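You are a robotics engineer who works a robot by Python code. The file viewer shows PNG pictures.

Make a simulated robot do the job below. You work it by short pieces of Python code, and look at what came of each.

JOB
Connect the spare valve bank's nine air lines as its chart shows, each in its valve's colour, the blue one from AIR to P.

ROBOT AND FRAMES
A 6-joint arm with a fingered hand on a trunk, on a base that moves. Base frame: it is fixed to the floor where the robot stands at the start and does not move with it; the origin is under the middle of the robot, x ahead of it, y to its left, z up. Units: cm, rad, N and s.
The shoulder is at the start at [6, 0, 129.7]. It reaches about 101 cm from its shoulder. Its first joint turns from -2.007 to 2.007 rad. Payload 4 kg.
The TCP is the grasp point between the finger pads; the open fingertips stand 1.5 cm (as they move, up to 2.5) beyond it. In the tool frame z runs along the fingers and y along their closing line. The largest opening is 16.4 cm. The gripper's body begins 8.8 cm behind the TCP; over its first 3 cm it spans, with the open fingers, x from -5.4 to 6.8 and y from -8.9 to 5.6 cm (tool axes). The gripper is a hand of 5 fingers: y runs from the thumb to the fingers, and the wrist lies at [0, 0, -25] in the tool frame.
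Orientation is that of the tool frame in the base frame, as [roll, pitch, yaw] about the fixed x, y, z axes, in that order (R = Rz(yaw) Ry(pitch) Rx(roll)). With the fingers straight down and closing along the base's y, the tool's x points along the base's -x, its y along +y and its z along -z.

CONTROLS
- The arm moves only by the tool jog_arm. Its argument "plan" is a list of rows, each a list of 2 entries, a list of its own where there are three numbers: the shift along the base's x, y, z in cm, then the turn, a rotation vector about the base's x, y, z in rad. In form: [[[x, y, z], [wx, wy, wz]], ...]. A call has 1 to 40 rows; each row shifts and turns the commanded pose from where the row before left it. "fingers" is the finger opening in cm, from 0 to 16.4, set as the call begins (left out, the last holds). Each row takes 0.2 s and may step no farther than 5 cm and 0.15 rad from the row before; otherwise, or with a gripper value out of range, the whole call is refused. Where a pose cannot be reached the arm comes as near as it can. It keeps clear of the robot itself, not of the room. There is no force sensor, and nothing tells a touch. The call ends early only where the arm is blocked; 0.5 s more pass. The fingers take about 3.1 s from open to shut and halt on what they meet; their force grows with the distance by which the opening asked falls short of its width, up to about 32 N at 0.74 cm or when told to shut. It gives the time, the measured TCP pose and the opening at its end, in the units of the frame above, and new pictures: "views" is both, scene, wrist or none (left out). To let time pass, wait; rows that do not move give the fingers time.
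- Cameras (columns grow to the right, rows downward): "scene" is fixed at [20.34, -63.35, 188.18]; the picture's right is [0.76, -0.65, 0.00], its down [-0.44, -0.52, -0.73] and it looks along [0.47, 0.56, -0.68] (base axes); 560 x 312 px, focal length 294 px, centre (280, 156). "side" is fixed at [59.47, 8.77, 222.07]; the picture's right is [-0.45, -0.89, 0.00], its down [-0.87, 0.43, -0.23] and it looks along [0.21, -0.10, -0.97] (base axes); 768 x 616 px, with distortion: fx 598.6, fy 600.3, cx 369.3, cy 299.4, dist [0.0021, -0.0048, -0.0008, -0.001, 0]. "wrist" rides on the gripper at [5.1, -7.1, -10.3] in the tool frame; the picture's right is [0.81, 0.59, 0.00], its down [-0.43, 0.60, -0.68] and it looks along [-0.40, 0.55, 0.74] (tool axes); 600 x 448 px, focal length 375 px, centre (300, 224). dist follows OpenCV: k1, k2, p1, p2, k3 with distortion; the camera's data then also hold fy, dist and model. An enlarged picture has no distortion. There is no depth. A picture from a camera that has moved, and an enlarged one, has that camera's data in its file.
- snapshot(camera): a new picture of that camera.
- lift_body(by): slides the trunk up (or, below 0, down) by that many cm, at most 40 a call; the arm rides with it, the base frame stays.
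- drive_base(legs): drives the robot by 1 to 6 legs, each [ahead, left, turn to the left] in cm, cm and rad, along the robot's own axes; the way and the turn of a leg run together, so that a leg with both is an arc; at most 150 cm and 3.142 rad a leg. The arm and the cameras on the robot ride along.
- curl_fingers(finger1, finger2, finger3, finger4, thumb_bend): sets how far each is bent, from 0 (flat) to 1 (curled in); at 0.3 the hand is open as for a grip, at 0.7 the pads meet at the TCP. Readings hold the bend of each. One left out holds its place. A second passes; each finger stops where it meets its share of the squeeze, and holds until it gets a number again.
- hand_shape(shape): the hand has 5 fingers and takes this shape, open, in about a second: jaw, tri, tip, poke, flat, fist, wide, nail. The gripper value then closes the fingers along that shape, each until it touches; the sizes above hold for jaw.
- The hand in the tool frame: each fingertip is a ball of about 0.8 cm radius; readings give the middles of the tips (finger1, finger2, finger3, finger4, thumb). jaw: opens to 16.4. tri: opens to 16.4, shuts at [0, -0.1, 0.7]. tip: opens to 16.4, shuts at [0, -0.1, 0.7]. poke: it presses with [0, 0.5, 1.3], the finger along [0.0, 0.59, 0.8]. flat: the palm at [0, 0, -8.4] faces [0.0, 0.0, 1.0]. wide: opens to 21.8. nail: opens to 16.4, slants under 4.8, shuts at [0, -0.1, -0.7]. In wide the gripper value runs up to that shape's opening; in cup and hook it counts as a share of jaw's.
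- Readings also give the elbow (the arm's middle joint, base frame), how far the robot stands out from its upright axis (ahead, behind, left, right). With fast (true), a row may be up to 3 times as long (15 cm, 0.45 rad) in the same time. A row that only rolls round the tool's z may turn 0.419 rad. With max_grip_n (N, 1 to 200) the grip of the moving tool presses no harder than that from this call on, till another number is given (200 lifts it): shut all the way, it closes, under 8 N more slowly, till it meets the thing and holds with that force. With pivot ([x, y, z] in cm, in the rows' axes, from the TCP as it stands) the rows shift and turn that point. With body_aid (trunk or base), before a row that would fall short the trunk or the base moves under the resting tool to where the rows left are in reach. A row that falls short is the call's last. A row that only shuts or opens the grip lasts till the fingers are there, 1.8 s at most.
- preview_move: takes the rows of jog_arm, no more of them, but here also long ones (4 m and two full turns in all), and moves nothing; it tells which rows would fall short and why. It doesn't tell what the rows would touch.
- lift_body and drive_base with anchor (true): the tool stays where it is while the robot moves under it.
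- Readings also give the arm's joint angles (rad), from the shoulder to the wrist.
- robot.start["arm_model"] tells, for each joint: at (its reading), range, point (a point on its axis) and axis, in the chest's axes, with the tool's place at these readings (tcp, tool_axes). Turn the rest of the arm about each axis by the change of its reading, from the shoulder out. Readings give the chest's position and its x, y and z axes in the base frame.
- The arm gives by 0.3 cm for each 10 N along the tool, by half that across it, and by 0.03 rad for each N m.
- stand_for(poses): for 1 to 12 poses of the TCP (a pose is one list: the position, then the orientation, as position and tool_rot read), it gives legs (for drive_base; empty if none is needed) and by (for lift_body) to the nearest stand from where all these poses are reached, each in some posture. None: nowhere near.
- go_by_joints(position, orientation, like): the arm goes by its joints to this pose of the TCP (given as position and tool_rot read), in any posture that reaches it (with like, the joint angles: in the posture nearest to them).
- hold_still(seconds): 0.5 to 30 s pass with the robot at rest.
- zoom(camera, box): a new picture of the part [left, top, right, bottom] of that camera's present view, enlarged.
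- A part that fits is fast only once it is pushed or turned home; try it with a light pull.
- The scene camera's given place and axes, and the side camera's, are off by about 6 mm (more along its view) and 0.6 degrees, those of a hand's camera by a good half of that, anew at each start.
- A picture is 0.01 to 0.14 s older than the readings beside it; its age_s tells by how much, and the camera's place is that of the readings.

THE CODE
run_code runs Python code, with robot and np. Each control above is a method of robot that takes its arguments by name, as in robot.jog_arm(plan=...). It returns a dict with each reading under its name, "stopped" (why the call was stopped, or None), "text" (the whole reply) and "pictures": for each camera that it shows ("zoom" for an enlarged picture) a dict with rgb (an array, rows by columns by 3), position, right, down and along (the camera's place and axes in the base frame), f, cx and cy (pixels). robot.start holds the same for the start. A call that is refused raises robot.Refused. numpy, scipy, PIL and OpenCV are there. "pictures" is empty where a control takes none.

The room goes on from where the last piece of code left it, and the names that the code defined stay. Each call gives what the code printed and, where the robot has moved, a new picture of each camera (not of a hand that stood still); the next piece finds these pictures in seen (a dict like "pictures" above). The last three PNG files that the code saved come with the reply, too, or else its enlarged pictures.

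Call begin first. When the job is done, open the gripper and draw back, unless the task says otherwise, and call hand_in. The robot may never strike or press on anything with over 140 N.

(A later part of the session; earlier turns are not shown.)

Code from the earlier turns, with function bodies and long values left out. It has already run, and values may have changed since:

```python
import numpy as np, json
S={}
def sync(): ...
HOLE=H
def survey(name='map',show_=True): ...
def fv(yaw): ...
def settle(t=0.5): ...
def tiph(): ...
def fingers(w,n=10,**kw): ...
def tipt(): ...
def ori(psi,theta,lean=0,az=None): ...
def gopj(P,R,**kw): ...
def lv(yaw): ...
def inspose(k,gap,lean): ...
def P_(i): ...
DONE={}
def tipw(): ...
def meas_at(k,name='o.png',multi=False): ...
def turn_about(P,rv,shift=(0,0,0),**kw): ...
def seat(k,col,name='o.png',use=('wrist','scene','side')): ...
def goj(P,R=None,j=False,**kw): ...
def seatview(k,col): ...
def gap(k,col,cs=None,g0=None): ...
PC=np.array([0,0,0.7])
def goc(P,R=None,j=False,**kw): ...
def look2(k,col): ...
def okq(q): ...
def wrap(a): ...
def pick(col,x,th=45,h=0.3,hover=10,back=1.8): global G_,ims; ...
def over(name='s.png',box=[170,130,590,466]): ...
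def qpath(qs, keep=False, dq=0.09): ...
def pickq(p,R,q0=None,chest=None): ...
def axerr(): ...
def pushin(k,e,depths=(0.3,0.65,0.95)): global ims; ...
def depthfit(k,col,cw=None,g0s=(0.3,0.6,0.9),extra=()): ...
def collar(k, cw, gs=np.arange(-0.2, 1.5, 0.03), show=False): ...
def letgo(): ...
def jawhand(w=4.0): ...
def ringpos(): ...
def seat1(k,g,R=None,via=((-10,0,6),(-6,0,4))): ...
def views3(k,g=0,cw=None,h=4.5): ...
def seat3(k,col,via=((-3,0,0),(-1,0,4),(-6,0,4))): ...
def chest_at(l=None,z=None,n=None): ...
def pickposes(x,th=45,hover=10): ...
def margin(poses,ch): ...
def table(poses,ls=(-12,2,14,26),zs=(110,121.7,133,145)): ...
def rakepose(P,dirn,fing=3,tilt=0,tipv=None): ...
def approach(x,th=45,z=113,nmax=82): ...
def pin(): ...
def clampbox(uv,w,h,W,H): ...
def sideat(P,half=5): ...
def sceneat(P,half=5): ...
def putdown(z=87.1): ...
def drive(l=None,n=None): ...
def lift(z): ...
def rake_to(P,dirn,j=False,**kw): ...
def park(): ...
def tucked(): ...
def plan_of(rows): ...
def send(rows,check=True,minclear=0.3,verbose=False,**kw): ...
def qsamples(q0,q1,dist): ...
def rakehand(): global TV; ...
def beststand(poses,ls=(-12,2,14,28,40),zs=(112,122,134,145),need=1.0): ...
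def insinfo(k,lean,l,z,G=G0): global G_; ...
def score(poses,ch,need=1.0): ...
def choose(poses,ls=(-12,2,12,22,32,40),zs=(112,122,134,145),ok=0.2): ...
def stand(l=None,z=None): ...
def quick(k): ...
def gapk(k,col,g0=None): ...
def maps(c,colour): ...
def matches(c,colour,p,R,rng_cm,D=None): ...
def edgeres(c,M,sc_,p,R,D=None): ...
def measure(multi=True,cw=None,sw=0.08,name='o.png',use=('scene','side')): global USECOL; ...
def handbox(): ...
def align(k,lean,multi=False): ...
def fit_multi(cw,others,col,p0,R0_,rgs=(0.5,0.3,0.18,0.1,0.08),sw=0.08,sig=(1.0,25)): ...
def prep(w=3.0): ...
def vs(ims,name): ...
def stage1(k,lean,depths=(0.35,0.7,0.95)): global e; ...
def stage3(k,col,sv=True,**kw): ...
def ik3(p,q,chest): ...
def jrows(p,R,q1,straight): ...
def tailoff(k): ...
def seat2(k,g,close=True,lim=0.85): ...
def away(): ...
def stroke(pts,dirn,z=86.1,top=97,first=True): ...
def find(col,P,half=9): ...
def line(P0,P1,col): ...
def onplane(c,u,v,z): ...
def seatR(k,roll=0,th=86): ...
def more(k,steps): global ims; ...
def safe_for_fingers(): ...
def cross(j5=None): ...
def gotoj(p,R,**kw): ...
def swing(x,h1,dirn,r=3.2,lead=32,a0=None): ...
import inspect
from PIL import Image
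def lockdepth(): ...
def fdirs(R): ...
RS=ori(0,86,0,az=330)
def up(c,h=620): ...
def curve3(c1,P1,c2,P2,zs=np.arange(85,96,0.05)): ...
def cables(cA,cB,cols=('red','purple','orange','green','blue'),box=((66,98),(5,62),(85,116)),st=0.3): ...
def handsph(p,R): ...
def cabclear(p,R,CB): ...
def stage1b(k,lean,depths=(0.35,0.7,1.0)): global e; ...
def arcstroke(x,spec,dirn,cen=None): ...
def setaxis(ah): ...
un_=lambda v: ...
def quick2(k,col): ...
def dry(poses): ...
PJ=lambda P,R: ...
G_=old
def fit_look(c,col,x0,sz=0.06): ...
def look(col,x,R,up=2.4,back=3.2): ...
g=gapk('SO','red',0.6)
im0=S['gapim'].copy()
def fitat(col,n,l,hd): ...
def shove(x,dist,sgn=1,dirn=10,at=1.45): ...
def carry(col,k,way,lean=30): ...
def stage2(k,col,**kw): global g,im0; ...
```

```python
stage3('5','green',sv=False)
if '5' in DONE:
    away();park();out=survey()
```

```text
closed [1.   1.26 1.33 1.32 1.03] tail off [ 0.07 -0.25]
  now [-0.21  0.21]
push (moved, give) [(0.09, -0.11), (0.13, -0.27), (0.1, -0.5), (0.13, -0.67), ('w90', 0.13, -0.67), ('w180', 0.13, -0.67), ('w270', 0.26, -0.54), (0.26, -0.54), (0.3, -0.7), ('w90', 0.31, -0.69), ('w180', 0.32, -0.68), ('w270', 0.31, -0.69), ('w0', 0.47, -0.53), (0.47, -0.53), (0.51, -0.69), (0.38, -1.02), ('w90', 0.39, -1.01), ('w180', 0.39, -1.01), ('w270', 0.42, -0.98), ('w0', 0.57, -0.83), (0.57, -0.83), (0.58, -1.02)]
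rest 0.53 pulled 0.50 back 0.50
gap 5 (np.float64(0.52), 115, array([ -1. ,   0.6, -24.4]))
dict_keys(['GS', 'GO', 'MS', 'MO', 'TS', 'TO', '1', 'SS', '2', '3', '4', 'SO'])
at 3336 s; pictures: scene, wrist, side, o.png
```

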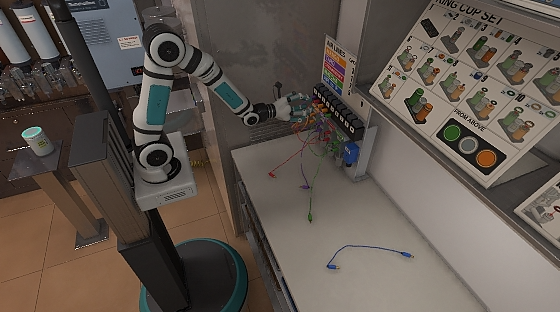

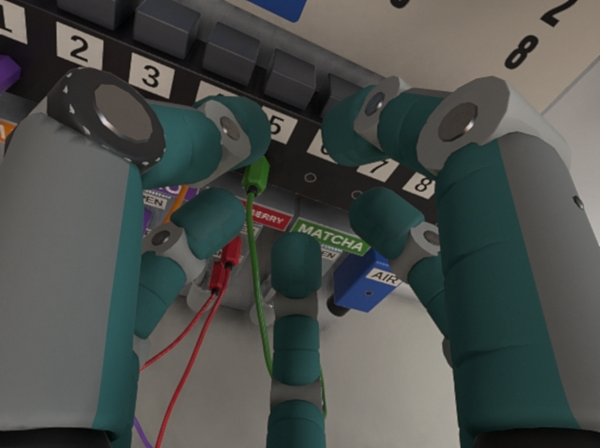

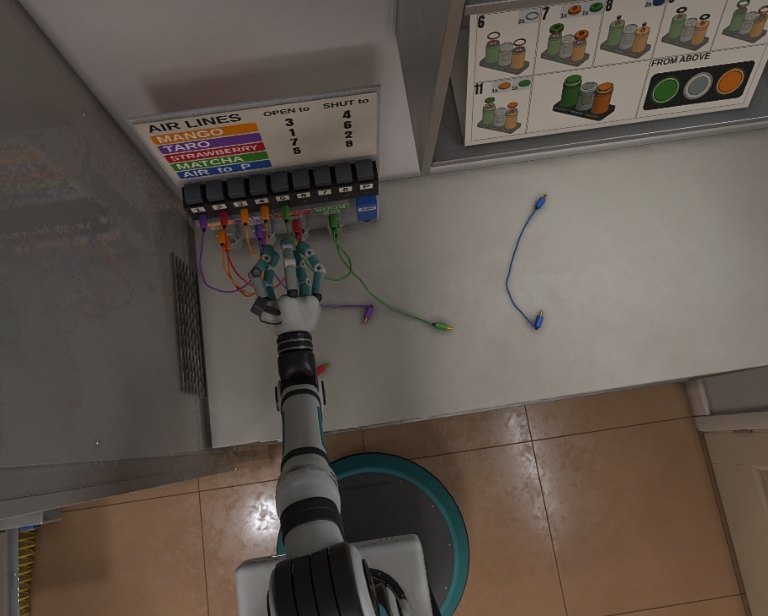

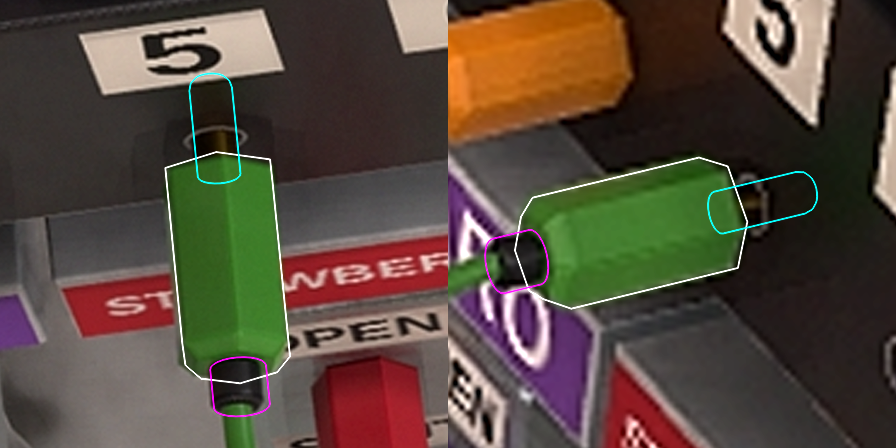

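```python
settle();sync()
g=(0.52,)
e,cw=seat1('5',g[0],R=RS)
fingers(0,10,max_grip_n=200)
print([tailoff('5')[0].round(2) for i in range(1)],(S['p']-S['cp']).round(2),(S['p']+S['R']@PC-HOLE['5']).round(2),tipt())
vs([np.hstack(views3('5',g[0],h=3.2))],'o.png')
```

```text
no holes
ring [-5.18  0.02 -0.05] [-0.12   0.583  0.     2.107  0.141 -1.058  2.037]
no holes
ring [-2.5  -0.   -0.01] [ 0.13  0.09 -0.02] f1[2.65, -0.78, 0.58] f2[1.68, 2.34, 0.7] f3[-1.74, 2.19, 0.72] f4[-2.57, -0.95, 0.72] th[-0.04, -2.78, 0.63]
[array([-0.01,  0.1 ])] [ 0.17  0.09 -0.03] [-2.39  0.06  0.03] f1[1.22, -0.45, 0.52] f2[0.72, 1.03, 0.62] f3[-0.67, 0.99, 0.79] f4[-1.05, -0.3, 0.68] th[0.03, -1.18, 0.75]
at 3346 s; pictures: scene, wrist, side, o.png
```

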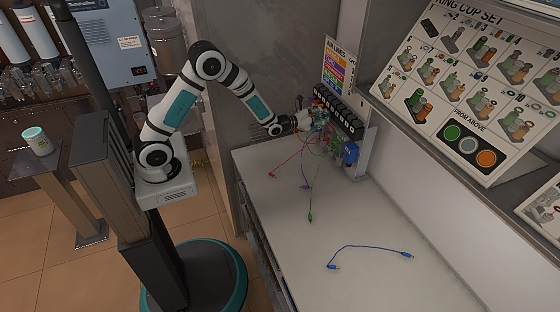

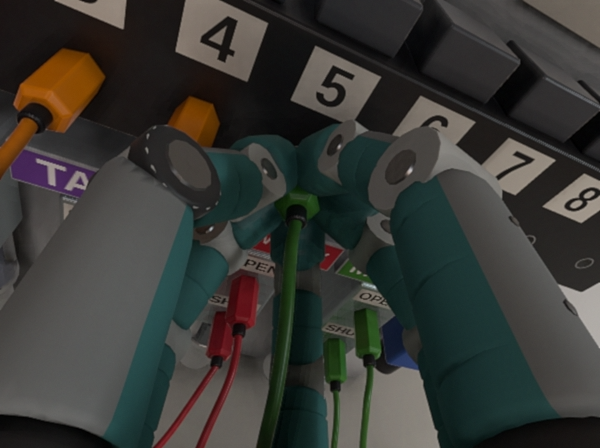

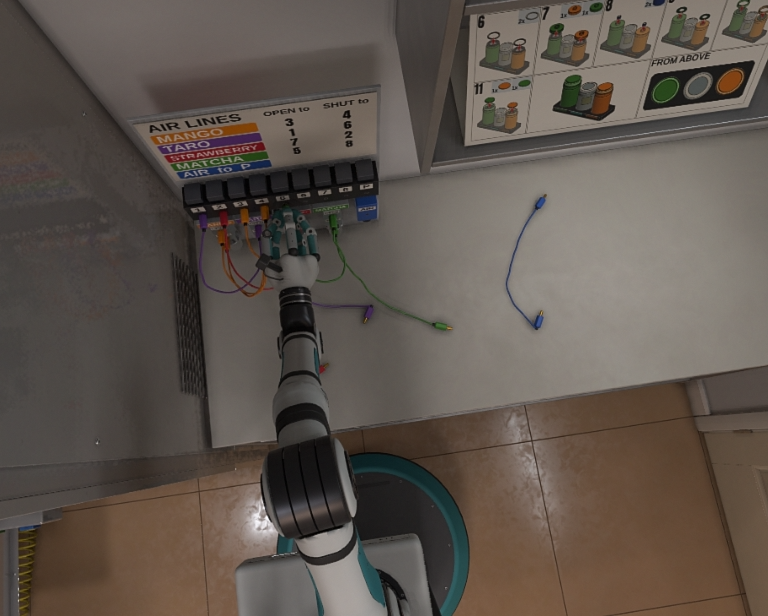

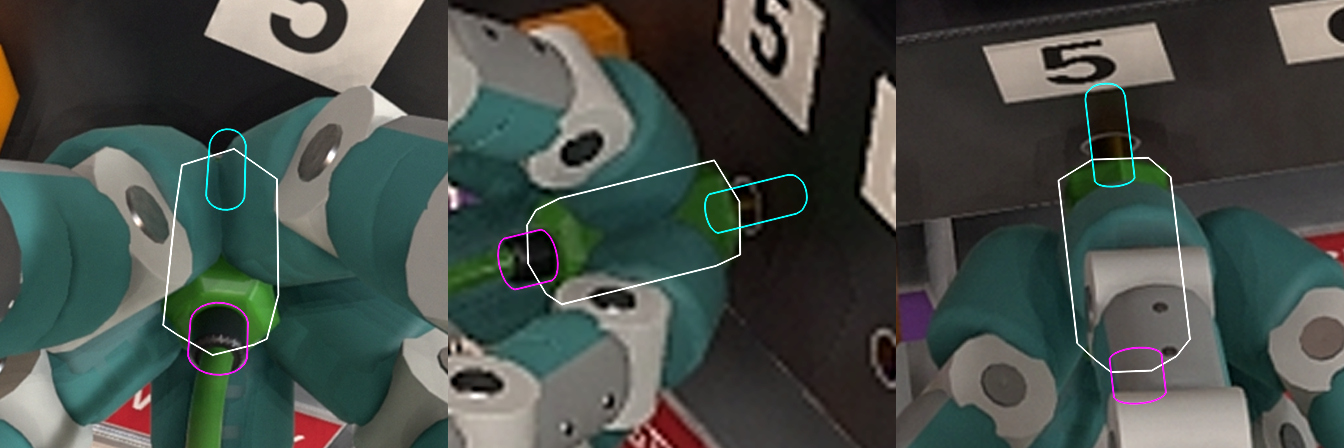

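```python
SEAT2SRC=inspect.getsource(seat2).replace("lim=0.85):","lim=0.85,corr_=0.6):").replace("o=np.clip(o,-0.25,0.25)","o=np.clip(o*corr_,-0.25,0.25)")
exec(SEAT2SRC)
seat2('5',g[0],close=False,lim=1.05,corr_=0.3);gg=seat3('5','green')
if abs(gg)<0.15:
    DONE['5']='green';away();park();out=survey()
```

```text
closed [1.3  1.26 1.2  1.09 1.18] tail off [-0.01  0.1 ]
  now [-0.01  0.1 ]
push (moved, give) [(-0.04, -0.24), (0.0, -0.4), (0.13, -0.47), (0.2, -0.6), ('w90', 0.23, -0.57), ('w180', 0.08, -0.72), ('w270', 0.08, -0.72), ('w0', 0.21, -0.59), ('w90', 0.31, -0.49), ('w180', 0.32, -0.48), ('w270', 0.38, -0.42), (0.38, -0.42), (0.49, -0.51), (0.69, -0.51), (0.71, -0.69), (0.72, -0.88), (0.73, -1.07)]
rest 0.67 pulled 0.65 back 0.65
gap 5 (np.float64(-0.0), 111, array([  1. ,  -0.1, -22.5]))
0 blue [ 76.5  -15.23] -28.7 (144, 0.009)
1 blue [104.81 -21.87] -42.8 (139, 0.007)
2 green [77.05  6.69] -110.8 (159, 0.014)
3 purple [81.89 24.63] 148.0 (148, 0.016)
4 red [72.   35.83] -62.6 (156, 0.013)
at 3382 s; pictures: scene, wrist, side, o.png, map.png
```

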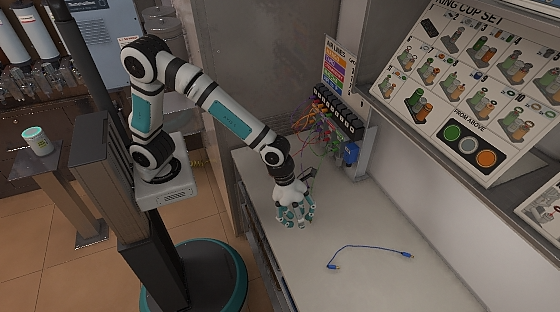

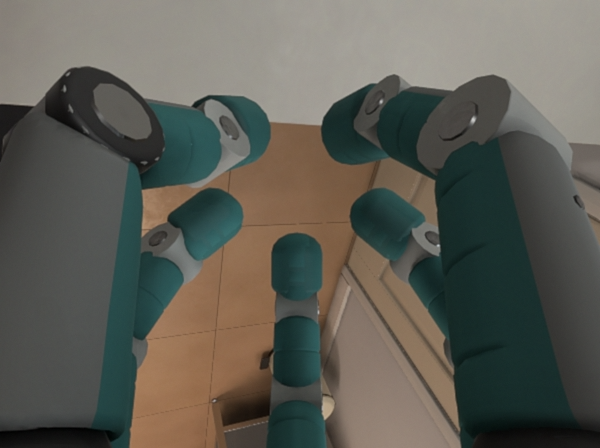

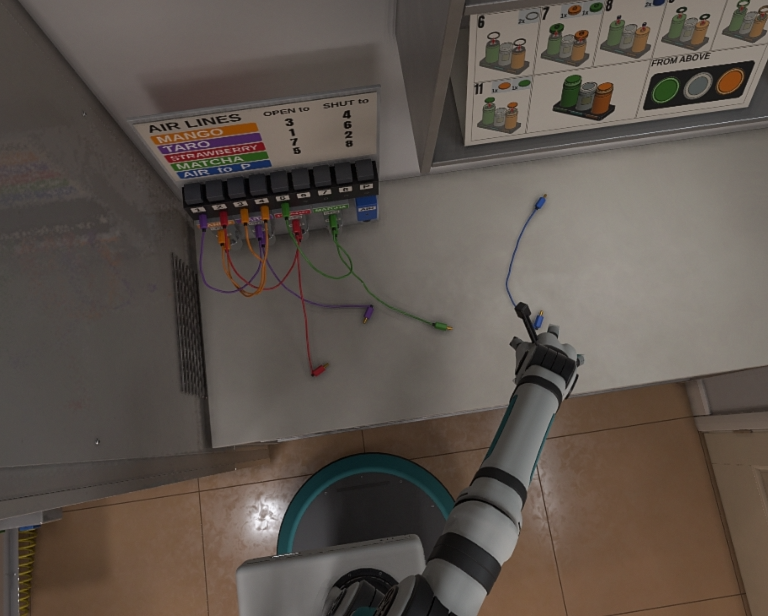

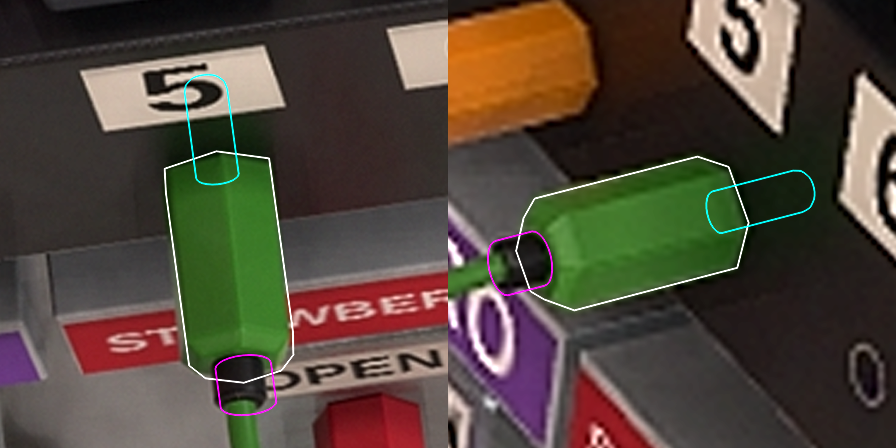

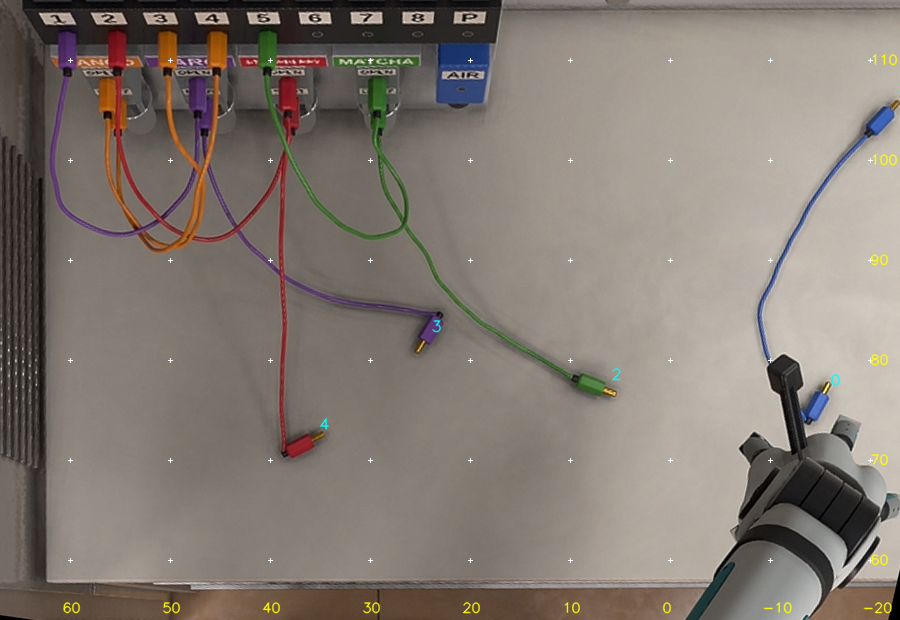

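```python
x=P_(3)
gopj([70,10,113],ori(-25,10,5),spin=True)
rakehand()
def stroke2(pts,dirn=10):
    p0=pts[0];p1=pts[-1]
    rake_to([min(p0[0],78),p0[1],110],dirn,j=True,spin=True);rake_to([min(p0[0],80),p0[1],95],dirn,j=True)
    stroke(pts,dirn,first=False,top=91);rake_to([min(p1[0],79),p1[1],95],dirn);rake_to([76,p1[1],104],dirn)
stroke2([(84.3,20.8),(84.9,23.5),(84.5,26.5)])
rake_to([72,0,110],10,j=True)
x=find('purple',x[:2]);over()
```

```text
f1[-1.3, 0.93, -2.38] f2[1.86, 1.25, -0.79] f3[-0.73, 2.25, -0.76] f4[2.18, 0.04, -5.01] th[-0.71, -2.21, -0.61] [0.88, 0.69, 0.68, 1.0, 0.58]
[(array([  81.1,   24.9, -138.8]), (157, 0.014))]
at 3422 s; pictures: scene, wrist, side, s.png
```

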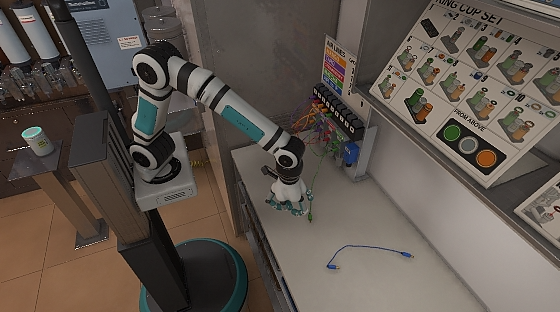

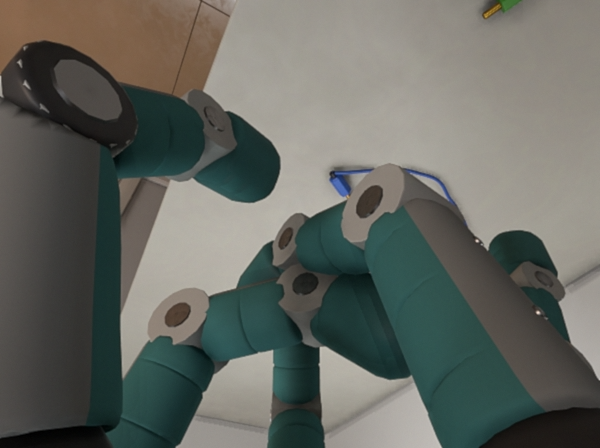

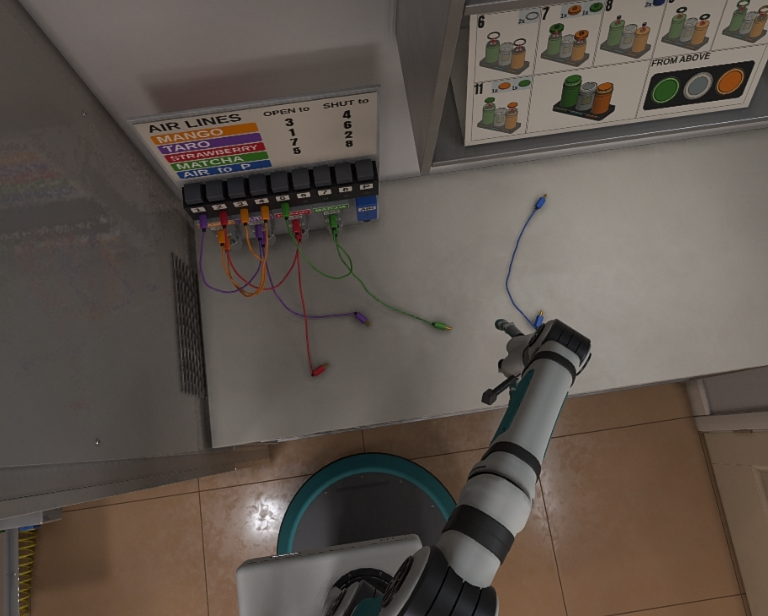

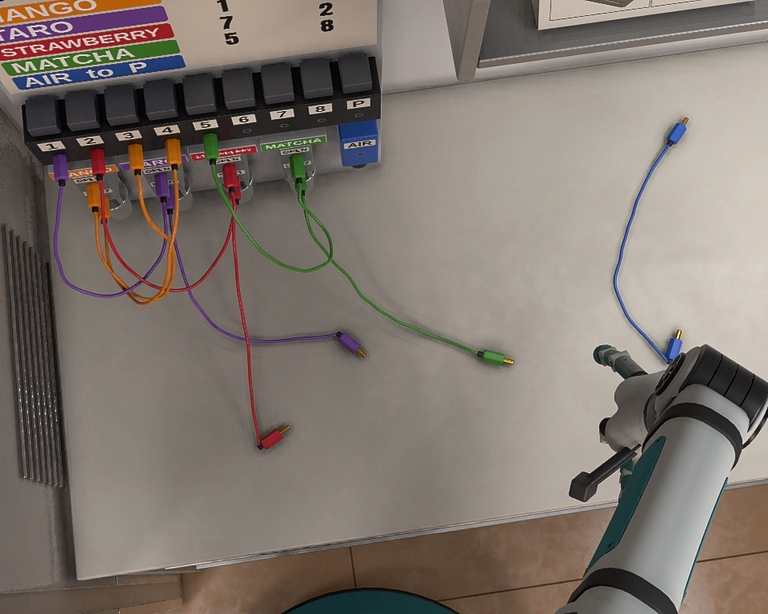

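```python
arcstroke(x,[(-172,3.6),(-108,3.6)],10)
rake_to([76,22,104],10);rake_to([72,0,110],10,j=True)
x=find('purple',x[:2])
c_=x[:2]-1.5*fv(x[3])[:2];u=lv(x[3])[:2];p0=c_+2.0*u;p1=c_-3.2*u;print(p0,p1)
stroke2([p0,p1])
rake_to([72,0,110],10,j=True)
x=find('purple',x[:2]-[4,0]);over()
```

```text
[80.  26.6] [82.5 23.7]
[(array([ 84. ,  23.3, -78.9]), (158, 0.011))]
[85.708 25.169] [80.606 24.166]
[(array([ 78.7,  22.7, -98.9]), (161, 0.01))]
at 3456 s; pictures: scene, wrist, side, s.png
```

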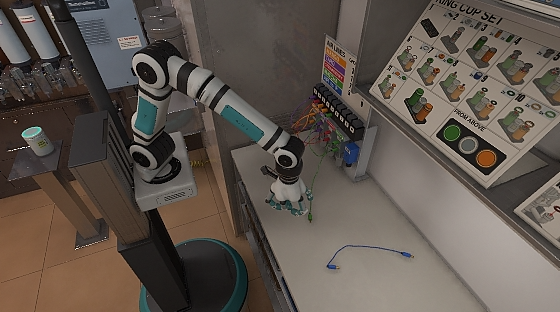

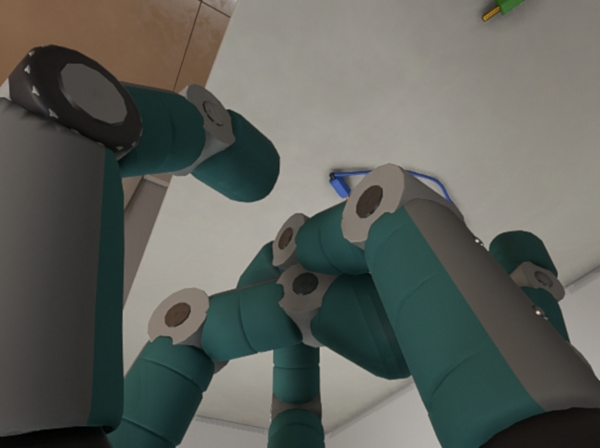

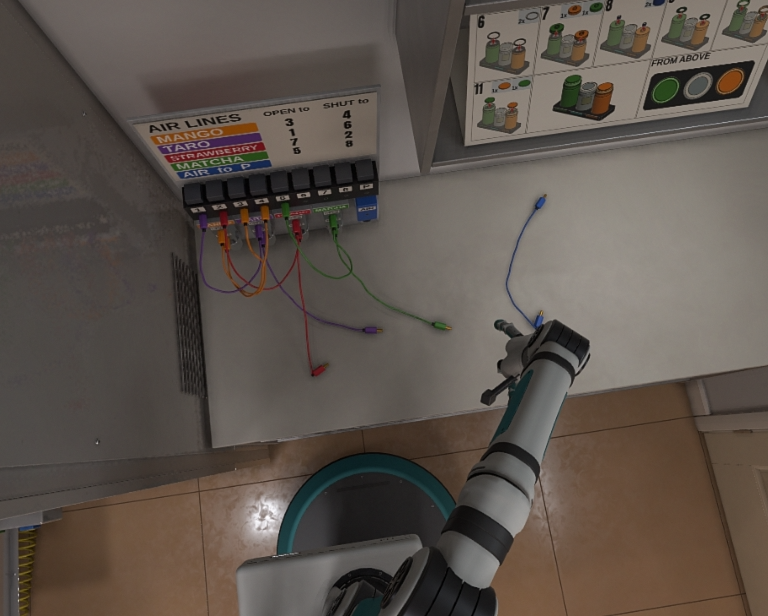

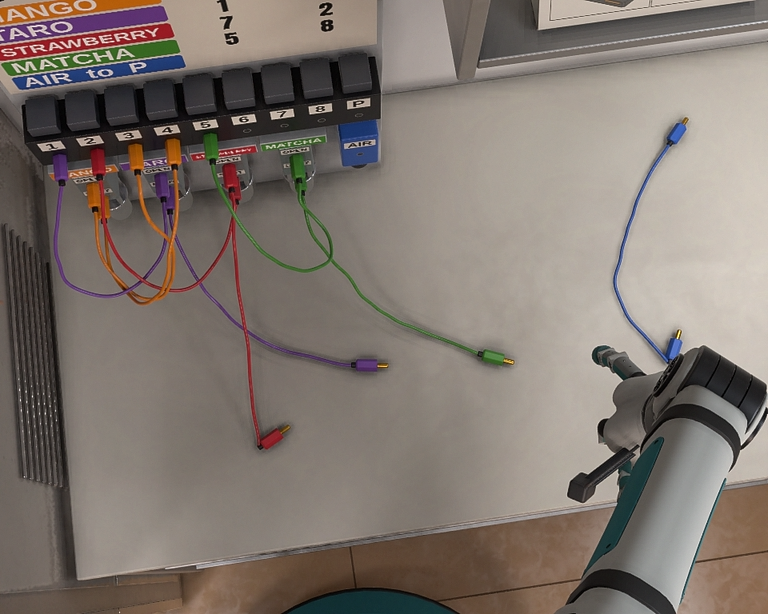

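```python
print(choose(pickposes(x)),[np.array(insinfo('6',ln,32,122)).tolist() for ln in (25,30)])
prep(3.0)
R=ori(x[3]+4,45,5);dry([PJ([74,26,104],R)]+pickposes(x)[::-1])
approach(x,z=104,nmax=74);print(S['q'])
pick('purple',x,h=0.48,side=0,hover=8)
```

```text
(None, np.float64(0.36)) [[0.39, 0.52, 4.1, 0.28, 7.3], [0.46, 0.53, 4.1, 0.28, 7.3]]
f1[-1.25, 0.91, -2.75] f2[1.8, 1.46, -0.7] f3[-0.64, 2.08, -0.78] f4[2.19, -0.03, -5.21] th[-0.72, -2.21, -0.62] [0.9, 0.68, 0.69, 1.0, 0.59]
[ 74.  25. 104.] [-0.23  0.51  0.    1.96  2.25 -1.1   0.63]
[79. 26. 96.] [-0.21  0.79  0.    1.75  2.22 -1.06  0.68]
[79. 24. 86.] [-0.18  1.    0.    1.68  2.12 -0.96  0.81]
[-0.234  0.503  0.     1.962  2.26  -1.103  0.63 ]
look [ 78.68  22.51  85.66 -99.06   1.25   2.25] (119, 0.006)
down [-0.1   0.24 -0.02] f1[-1.21, 0.93, -2.79] f2[1.8, 1.46, -0.7] f3[-0.64, 2.08, -0.78] f4[2.19, 0.08, -5.27] th[-0.72, -2.21, -0.62]
closed f1[-1.21, 0.94, -2.69] f2[0.92, 0.78, -0.11] f3[-0.31, 1.61, 0.1] f4[2.23, 0.0, -5.23] th[-0.29, -0.78, 0.11]
lifted f1[-1.21, 0.94, -2.69] f2[0.89, 0.72, 0.02] f3[-0.28, 2.32, 0.87] f4[2.23, 0.0, -5.23] th[-0.08, -0.18, -0.21]
measure: face [78.48 21.94 89.49] axis [ 0.124 -0.968 -0.217] | hand [0.27 0.45 2.4 ] [ 0.51 -0.18  0.84] alpha 33 [53, 41, 52] [0.04 0.11 0.  ]
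at 3494 s; pictures: scene, wrist, side, look.png, o.png
```

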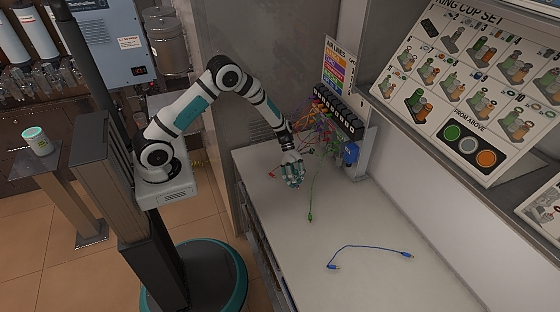

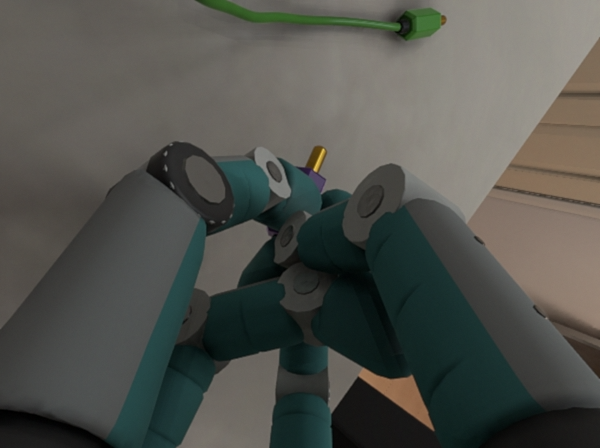

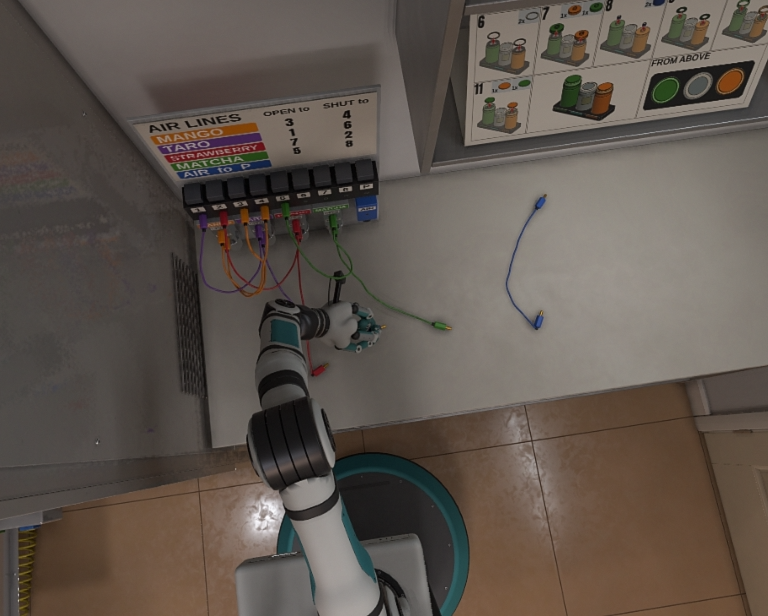

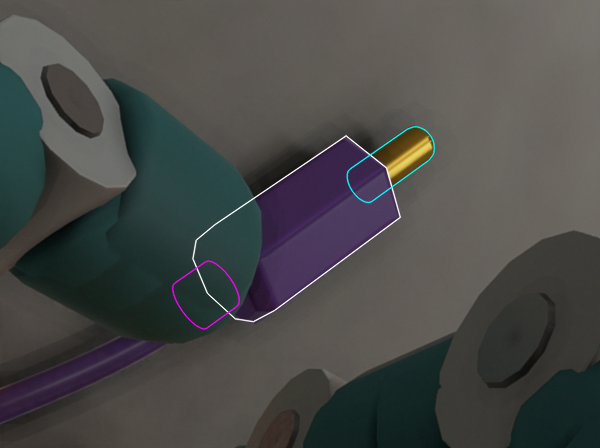

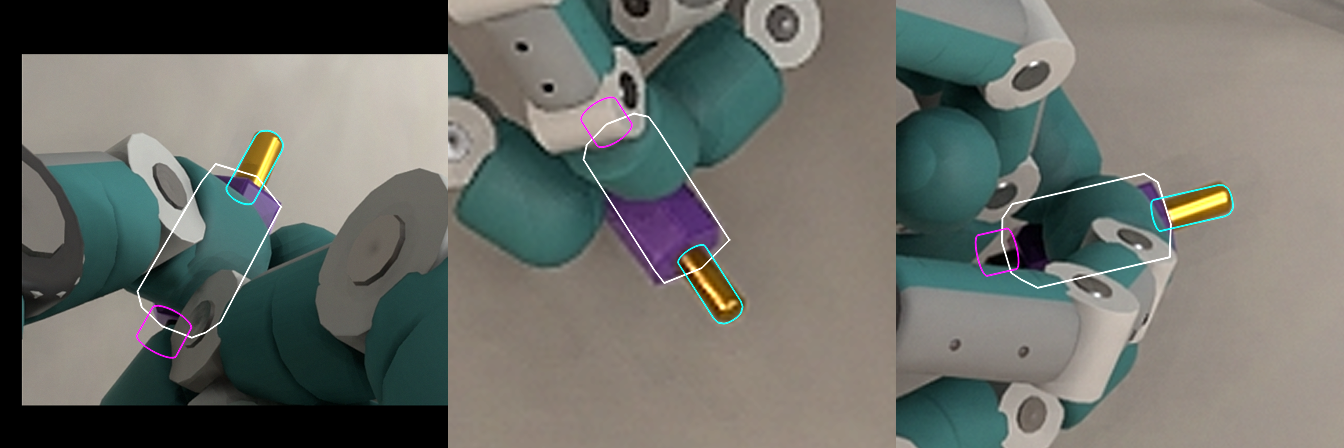

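```python
putdown(87.4)
gopj([72,15,108],ori(-70,35,5));gopj([70,0,110],ori(-50,25,5))
x=find('purple',x[:2]);over()
```

```text
open f1[-1.19, 0.89, -2.59] f2[1.97, 1.45, 0.65] f3[-0.63, 2.65, 0.96] f4[2.23, 0.0, -5.23] th[-0.71, -2.07, 0.49] [-0.07  0.14  0.03] 86.18
[(array([  77.7,   22.1, -107. ]), (160, 0.011))]
at 3507 s; pictures: scene, wrist, side, s.png
```

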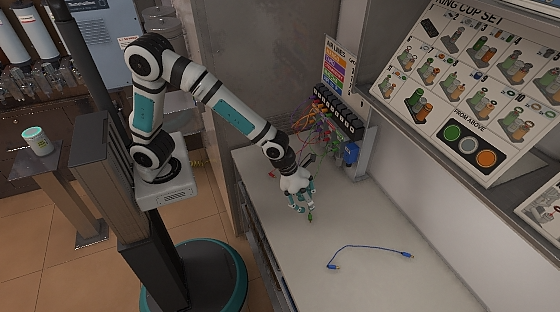

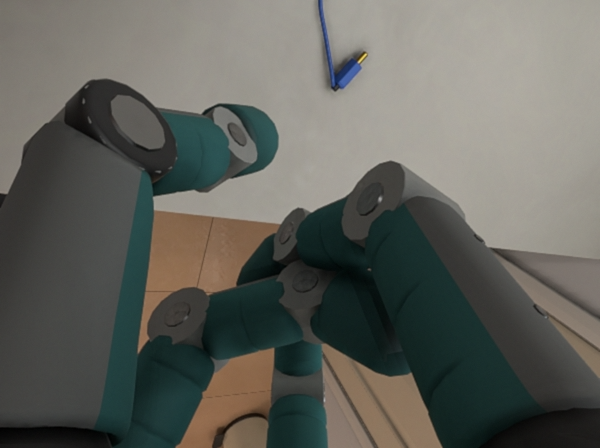

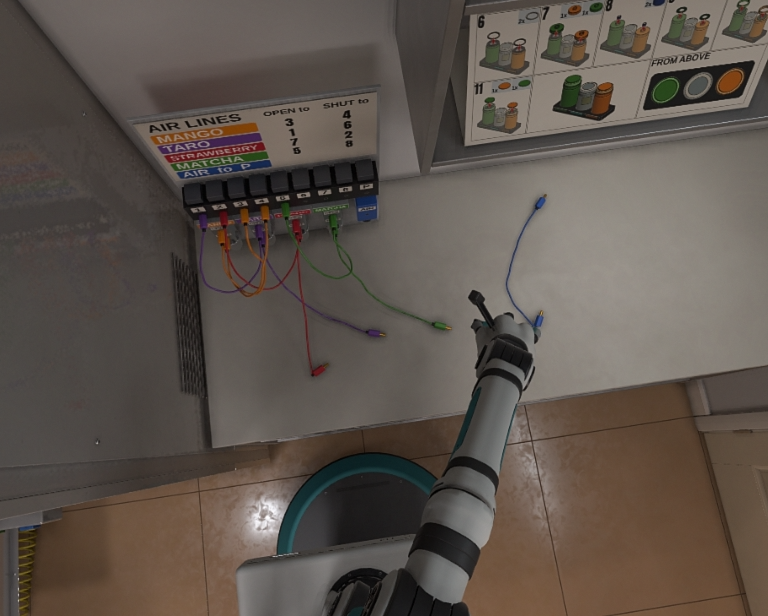

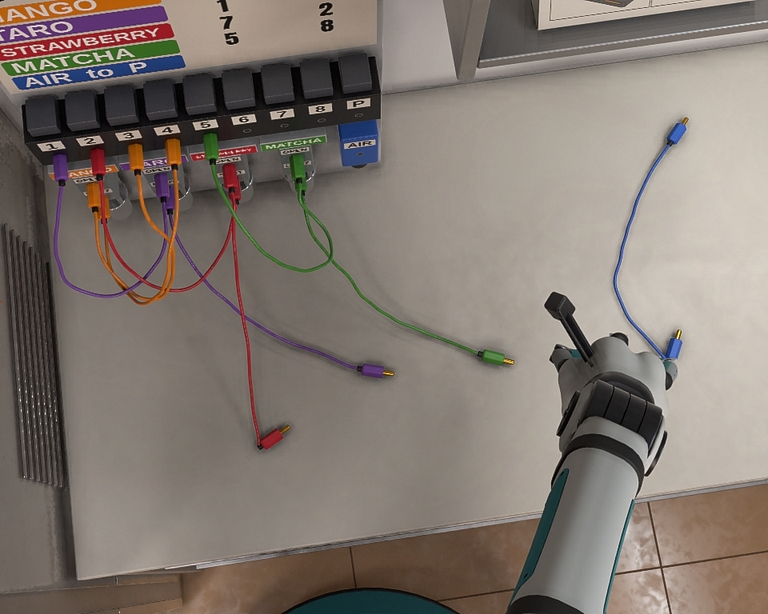

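```python
prep(3.0);settle();sync()
approach(x,z=104,nmax=74);print(S['q'])
pick('purple',x,h=0.37,side=0,hover=8,back=1.7)
```

```text
f1[-1.27, 0.93, -2.51] f2[1.9, 1.34, -0.78] f3[-0.78, 2.2, -0.68] f4[2.11, 0.01, -4.93] th[-0.74, -2.19, -0.7] [0.89, 0.69, 0.68, 1.0, 0.59]
[-0.204  0.552  0.     1.887  2.335 -1.176  0.663]
look [  77.63   22.08   85.64 -106.87    1.15    1.45] (119, 0.006)
down [ 0.1  -0.17 -0.1 ] f1[-1.24, 0.94, -2.77] f2[1.9, 1.34, -0.78] f3[-0.53, 2.18, -0.76] f4[2.15, -0.02, -5.16] th[-0.74, -2.19, -0.7]
closed f1[-1.24, 0.94, -2.77] f2[1.21, 0.75, -0.31] f3[-0.37, 1.54, -0.27] f4[2.15, -0.02, -5.16] th[-0.35, -0.74, -0.04]
lifted f1[-1.24, 0.94, -2.77] f2[0.87, 0.7, -0.15] f3[-0.51, 1.56, -0.16] f4[2.15, -0.02, -5.16] th[-0.17, -0.65, -0.16]
measure: face [77.17 22.14 89.79] axis [-0.267 -0.947 -0.179] | hand [0.17 0.65 1.74] [0.57 0.06 0.82] alpha 35 [84, 83, 51] [ 0.08  0.05 -0.06]
at 3547 s; pictures: scene, wrist, side, look.png, o.png
```

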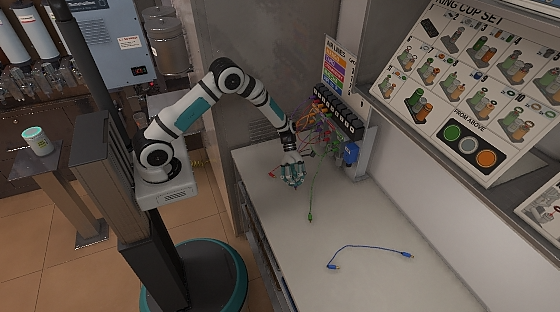

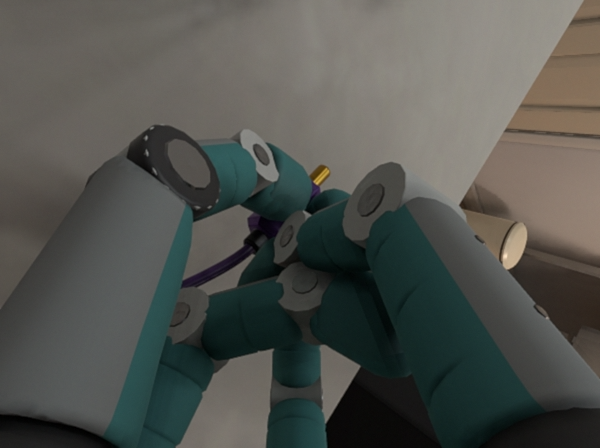

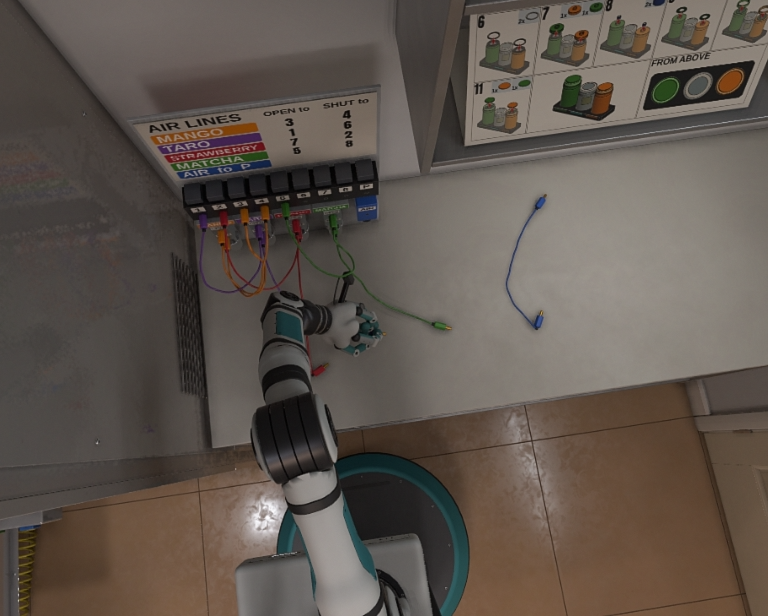

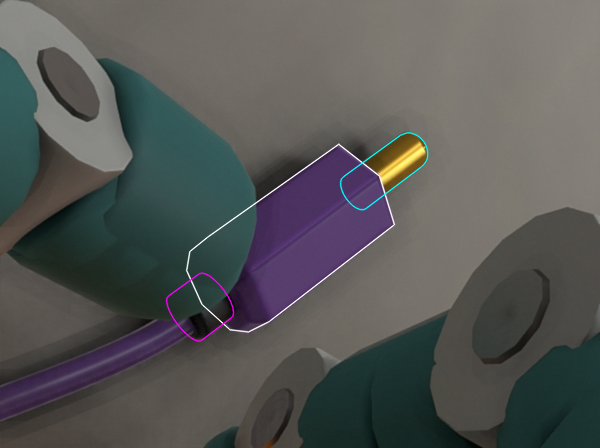

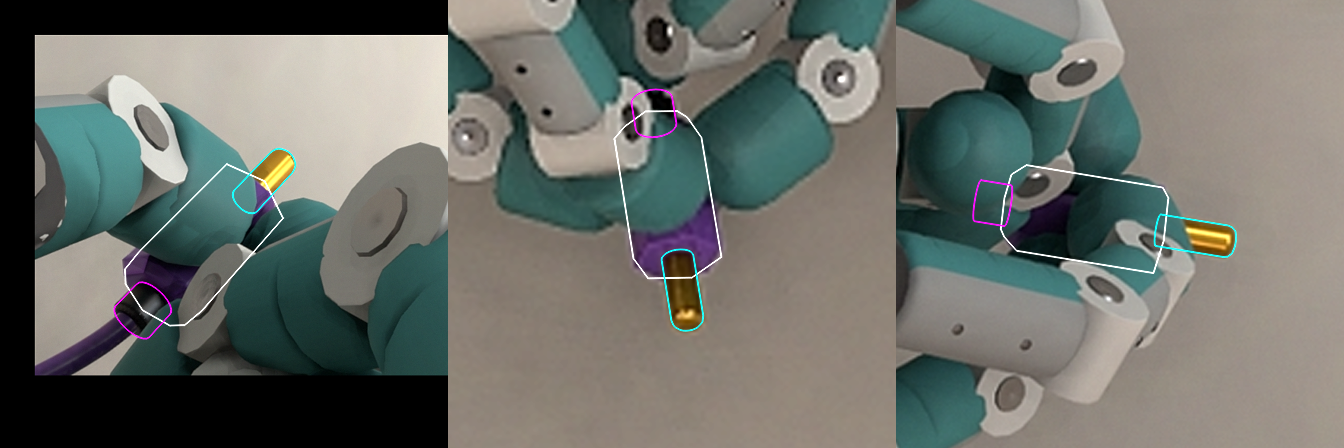

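```python
carry('purple','6',[([78,27,96],(-85,45,5)),([81,30,104],(-52,45,5)),([86,29,112],(-24,45,8))]);over()
```

```text
[-0.234  0.71   0.     1.892  2.084 -0.953  0.7  ]
[-0.232  0.421  0.     2.119  1.745 -0.675  0.476]
[-0.026  0.229  0.     2.131  1.613 -0.215  0.061]
measure: face [ 87.6   27.69 110.86] axis [ 0.871 -0.456 -0.181] | hand [0.15 0.65 1.74] [0.57 0.09 0.81] alpha 35 [86, 76, 20] [-0.03  0.   -0.01]
dep 13.512949657472397
f1[-1.24, 0.94, -2.77] f2[0.73, 0.68, -0.14] f3[-0.61, 1.62, -0.2] f4[2.15, -0.02, -5.16] th[-0.17, -0.65, -0.16]
measure: face [ 92.39  32.53 113.75] axis [1.    0.013 0.019] | hand [0.15 0.64 1.72] [0.58 0.08 0.81] alpha 36 [82, 0, 64] [-0.05 -0.   -0.01]
[ 0.161  0.311  0.     2.091  2.058  0.496 -0.661] f1[-1.24, 0.94, -2.77] f2[0.73, 0.68, -0.14] f3[-0.61, 1.62, -0.2] f4[2.15, -0.02, -5.16] th[-0.24, -0.66, -0.03]
at 3555 s; pictures: scene, wrist, side, o.png, s.png
```

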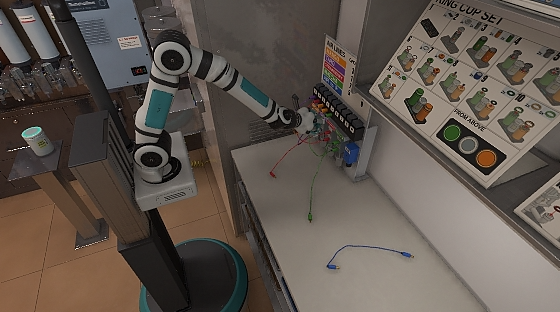

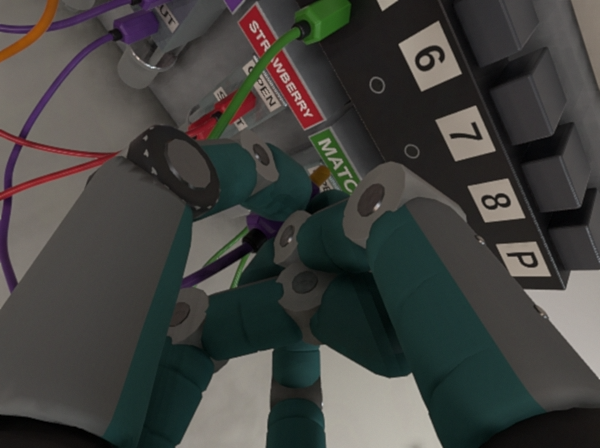

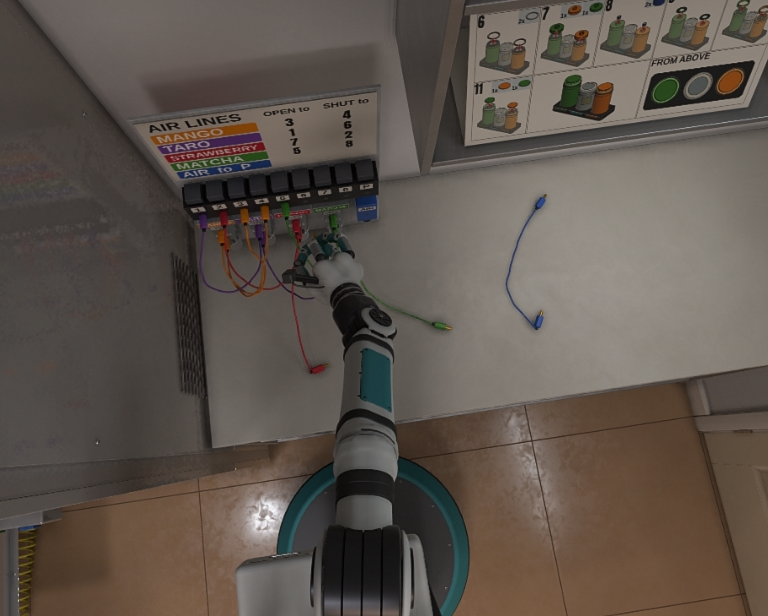

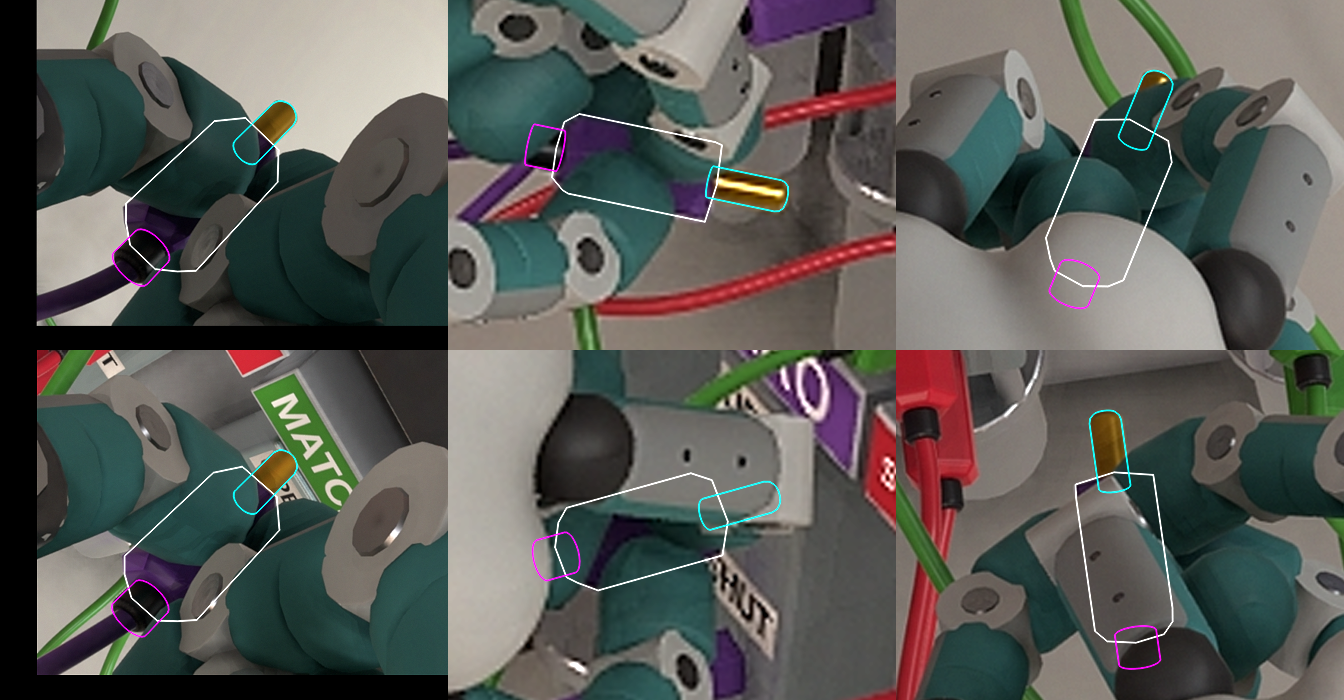

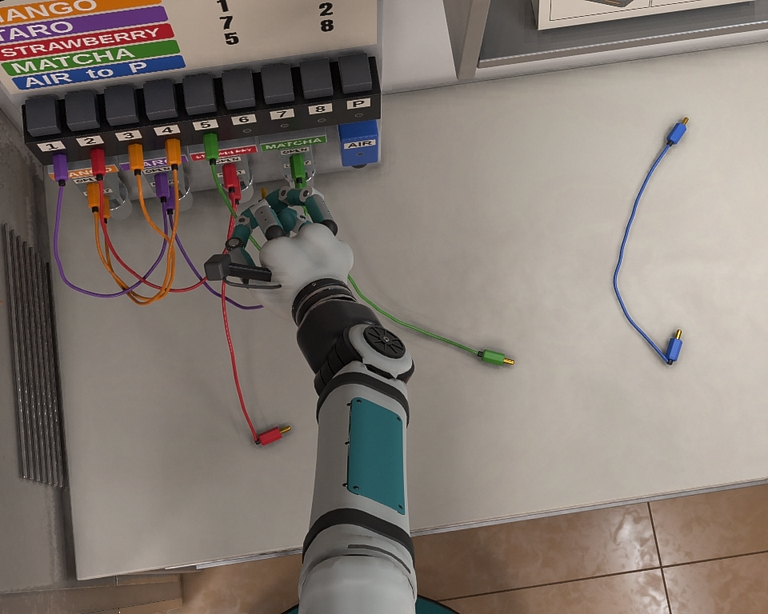

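```python
stage1b('6',30)
```

```text
holes ['6'] [0.02 0.   0.02] 0.0
measure: face [ 95.49  33.41 112.85] axis [ 1.     0.012 -0.007] | hand [0.14 0.63 1.73] [0.58 0.07 0.81] alpha 36 [82, 0, 59] [-0.02  0.01 -0.01]
  tip-hole [-3.89 -0.1  -0.01]
no holes
measure: face [ 97.73  33.59 112.77] axis [1.    0.001 0.003] | hand [0.15 0.64 1.72] [0.58 0.08 0.81] alpha 36 [81, 0, 46] [-0.11 -0.07 -0.05]
  tip-hole [-1.65  0.06 -0.08]
no holes
measure: face [ 98.89  33.6  112.78] axis [ 1.     0.002 -0.002] | hand [0.14 0.64 1.72] [0.58 0.08 0.81] alpha 36 [58, 0, 52] [-0.06  0.02 -0.03]
  tip-hole [-0.49  0.08 -0.08]
axis err [ 0.  -0.1  0.1] [ 0.115  0.463  0.     1.878  2.002  0.431 -0.545]
  hand depth [ 0.35 -0.1   0.01] dev [ 0.08 -0.07 -0.15]  f2[0.73, 0.68, -0.14] f3[-0.61, 1.62, -0.2] f4[  th[-0.22, -0.64, -0.08]
  hand depth [ 0.65 -0.07  0.21] dev [ 0.03 -0.03  0.05]  f2[0.66, 0.66, -0.06] f3[-0.43, 1.63, -0.24] f4  th[-0.22, -0.64, -0.08]
  hand depth [ 0.99 -0.07  0.14] dev [ 0.07 -0.04 -0.02]  f2[0.6, 0.71, 0.08] f3[-0.56, 1.36, -0.32] f4[2  th[-0.08, -0.25, -0.42]
at 3564 s; pictures: scene, wrist, side, o.png
```

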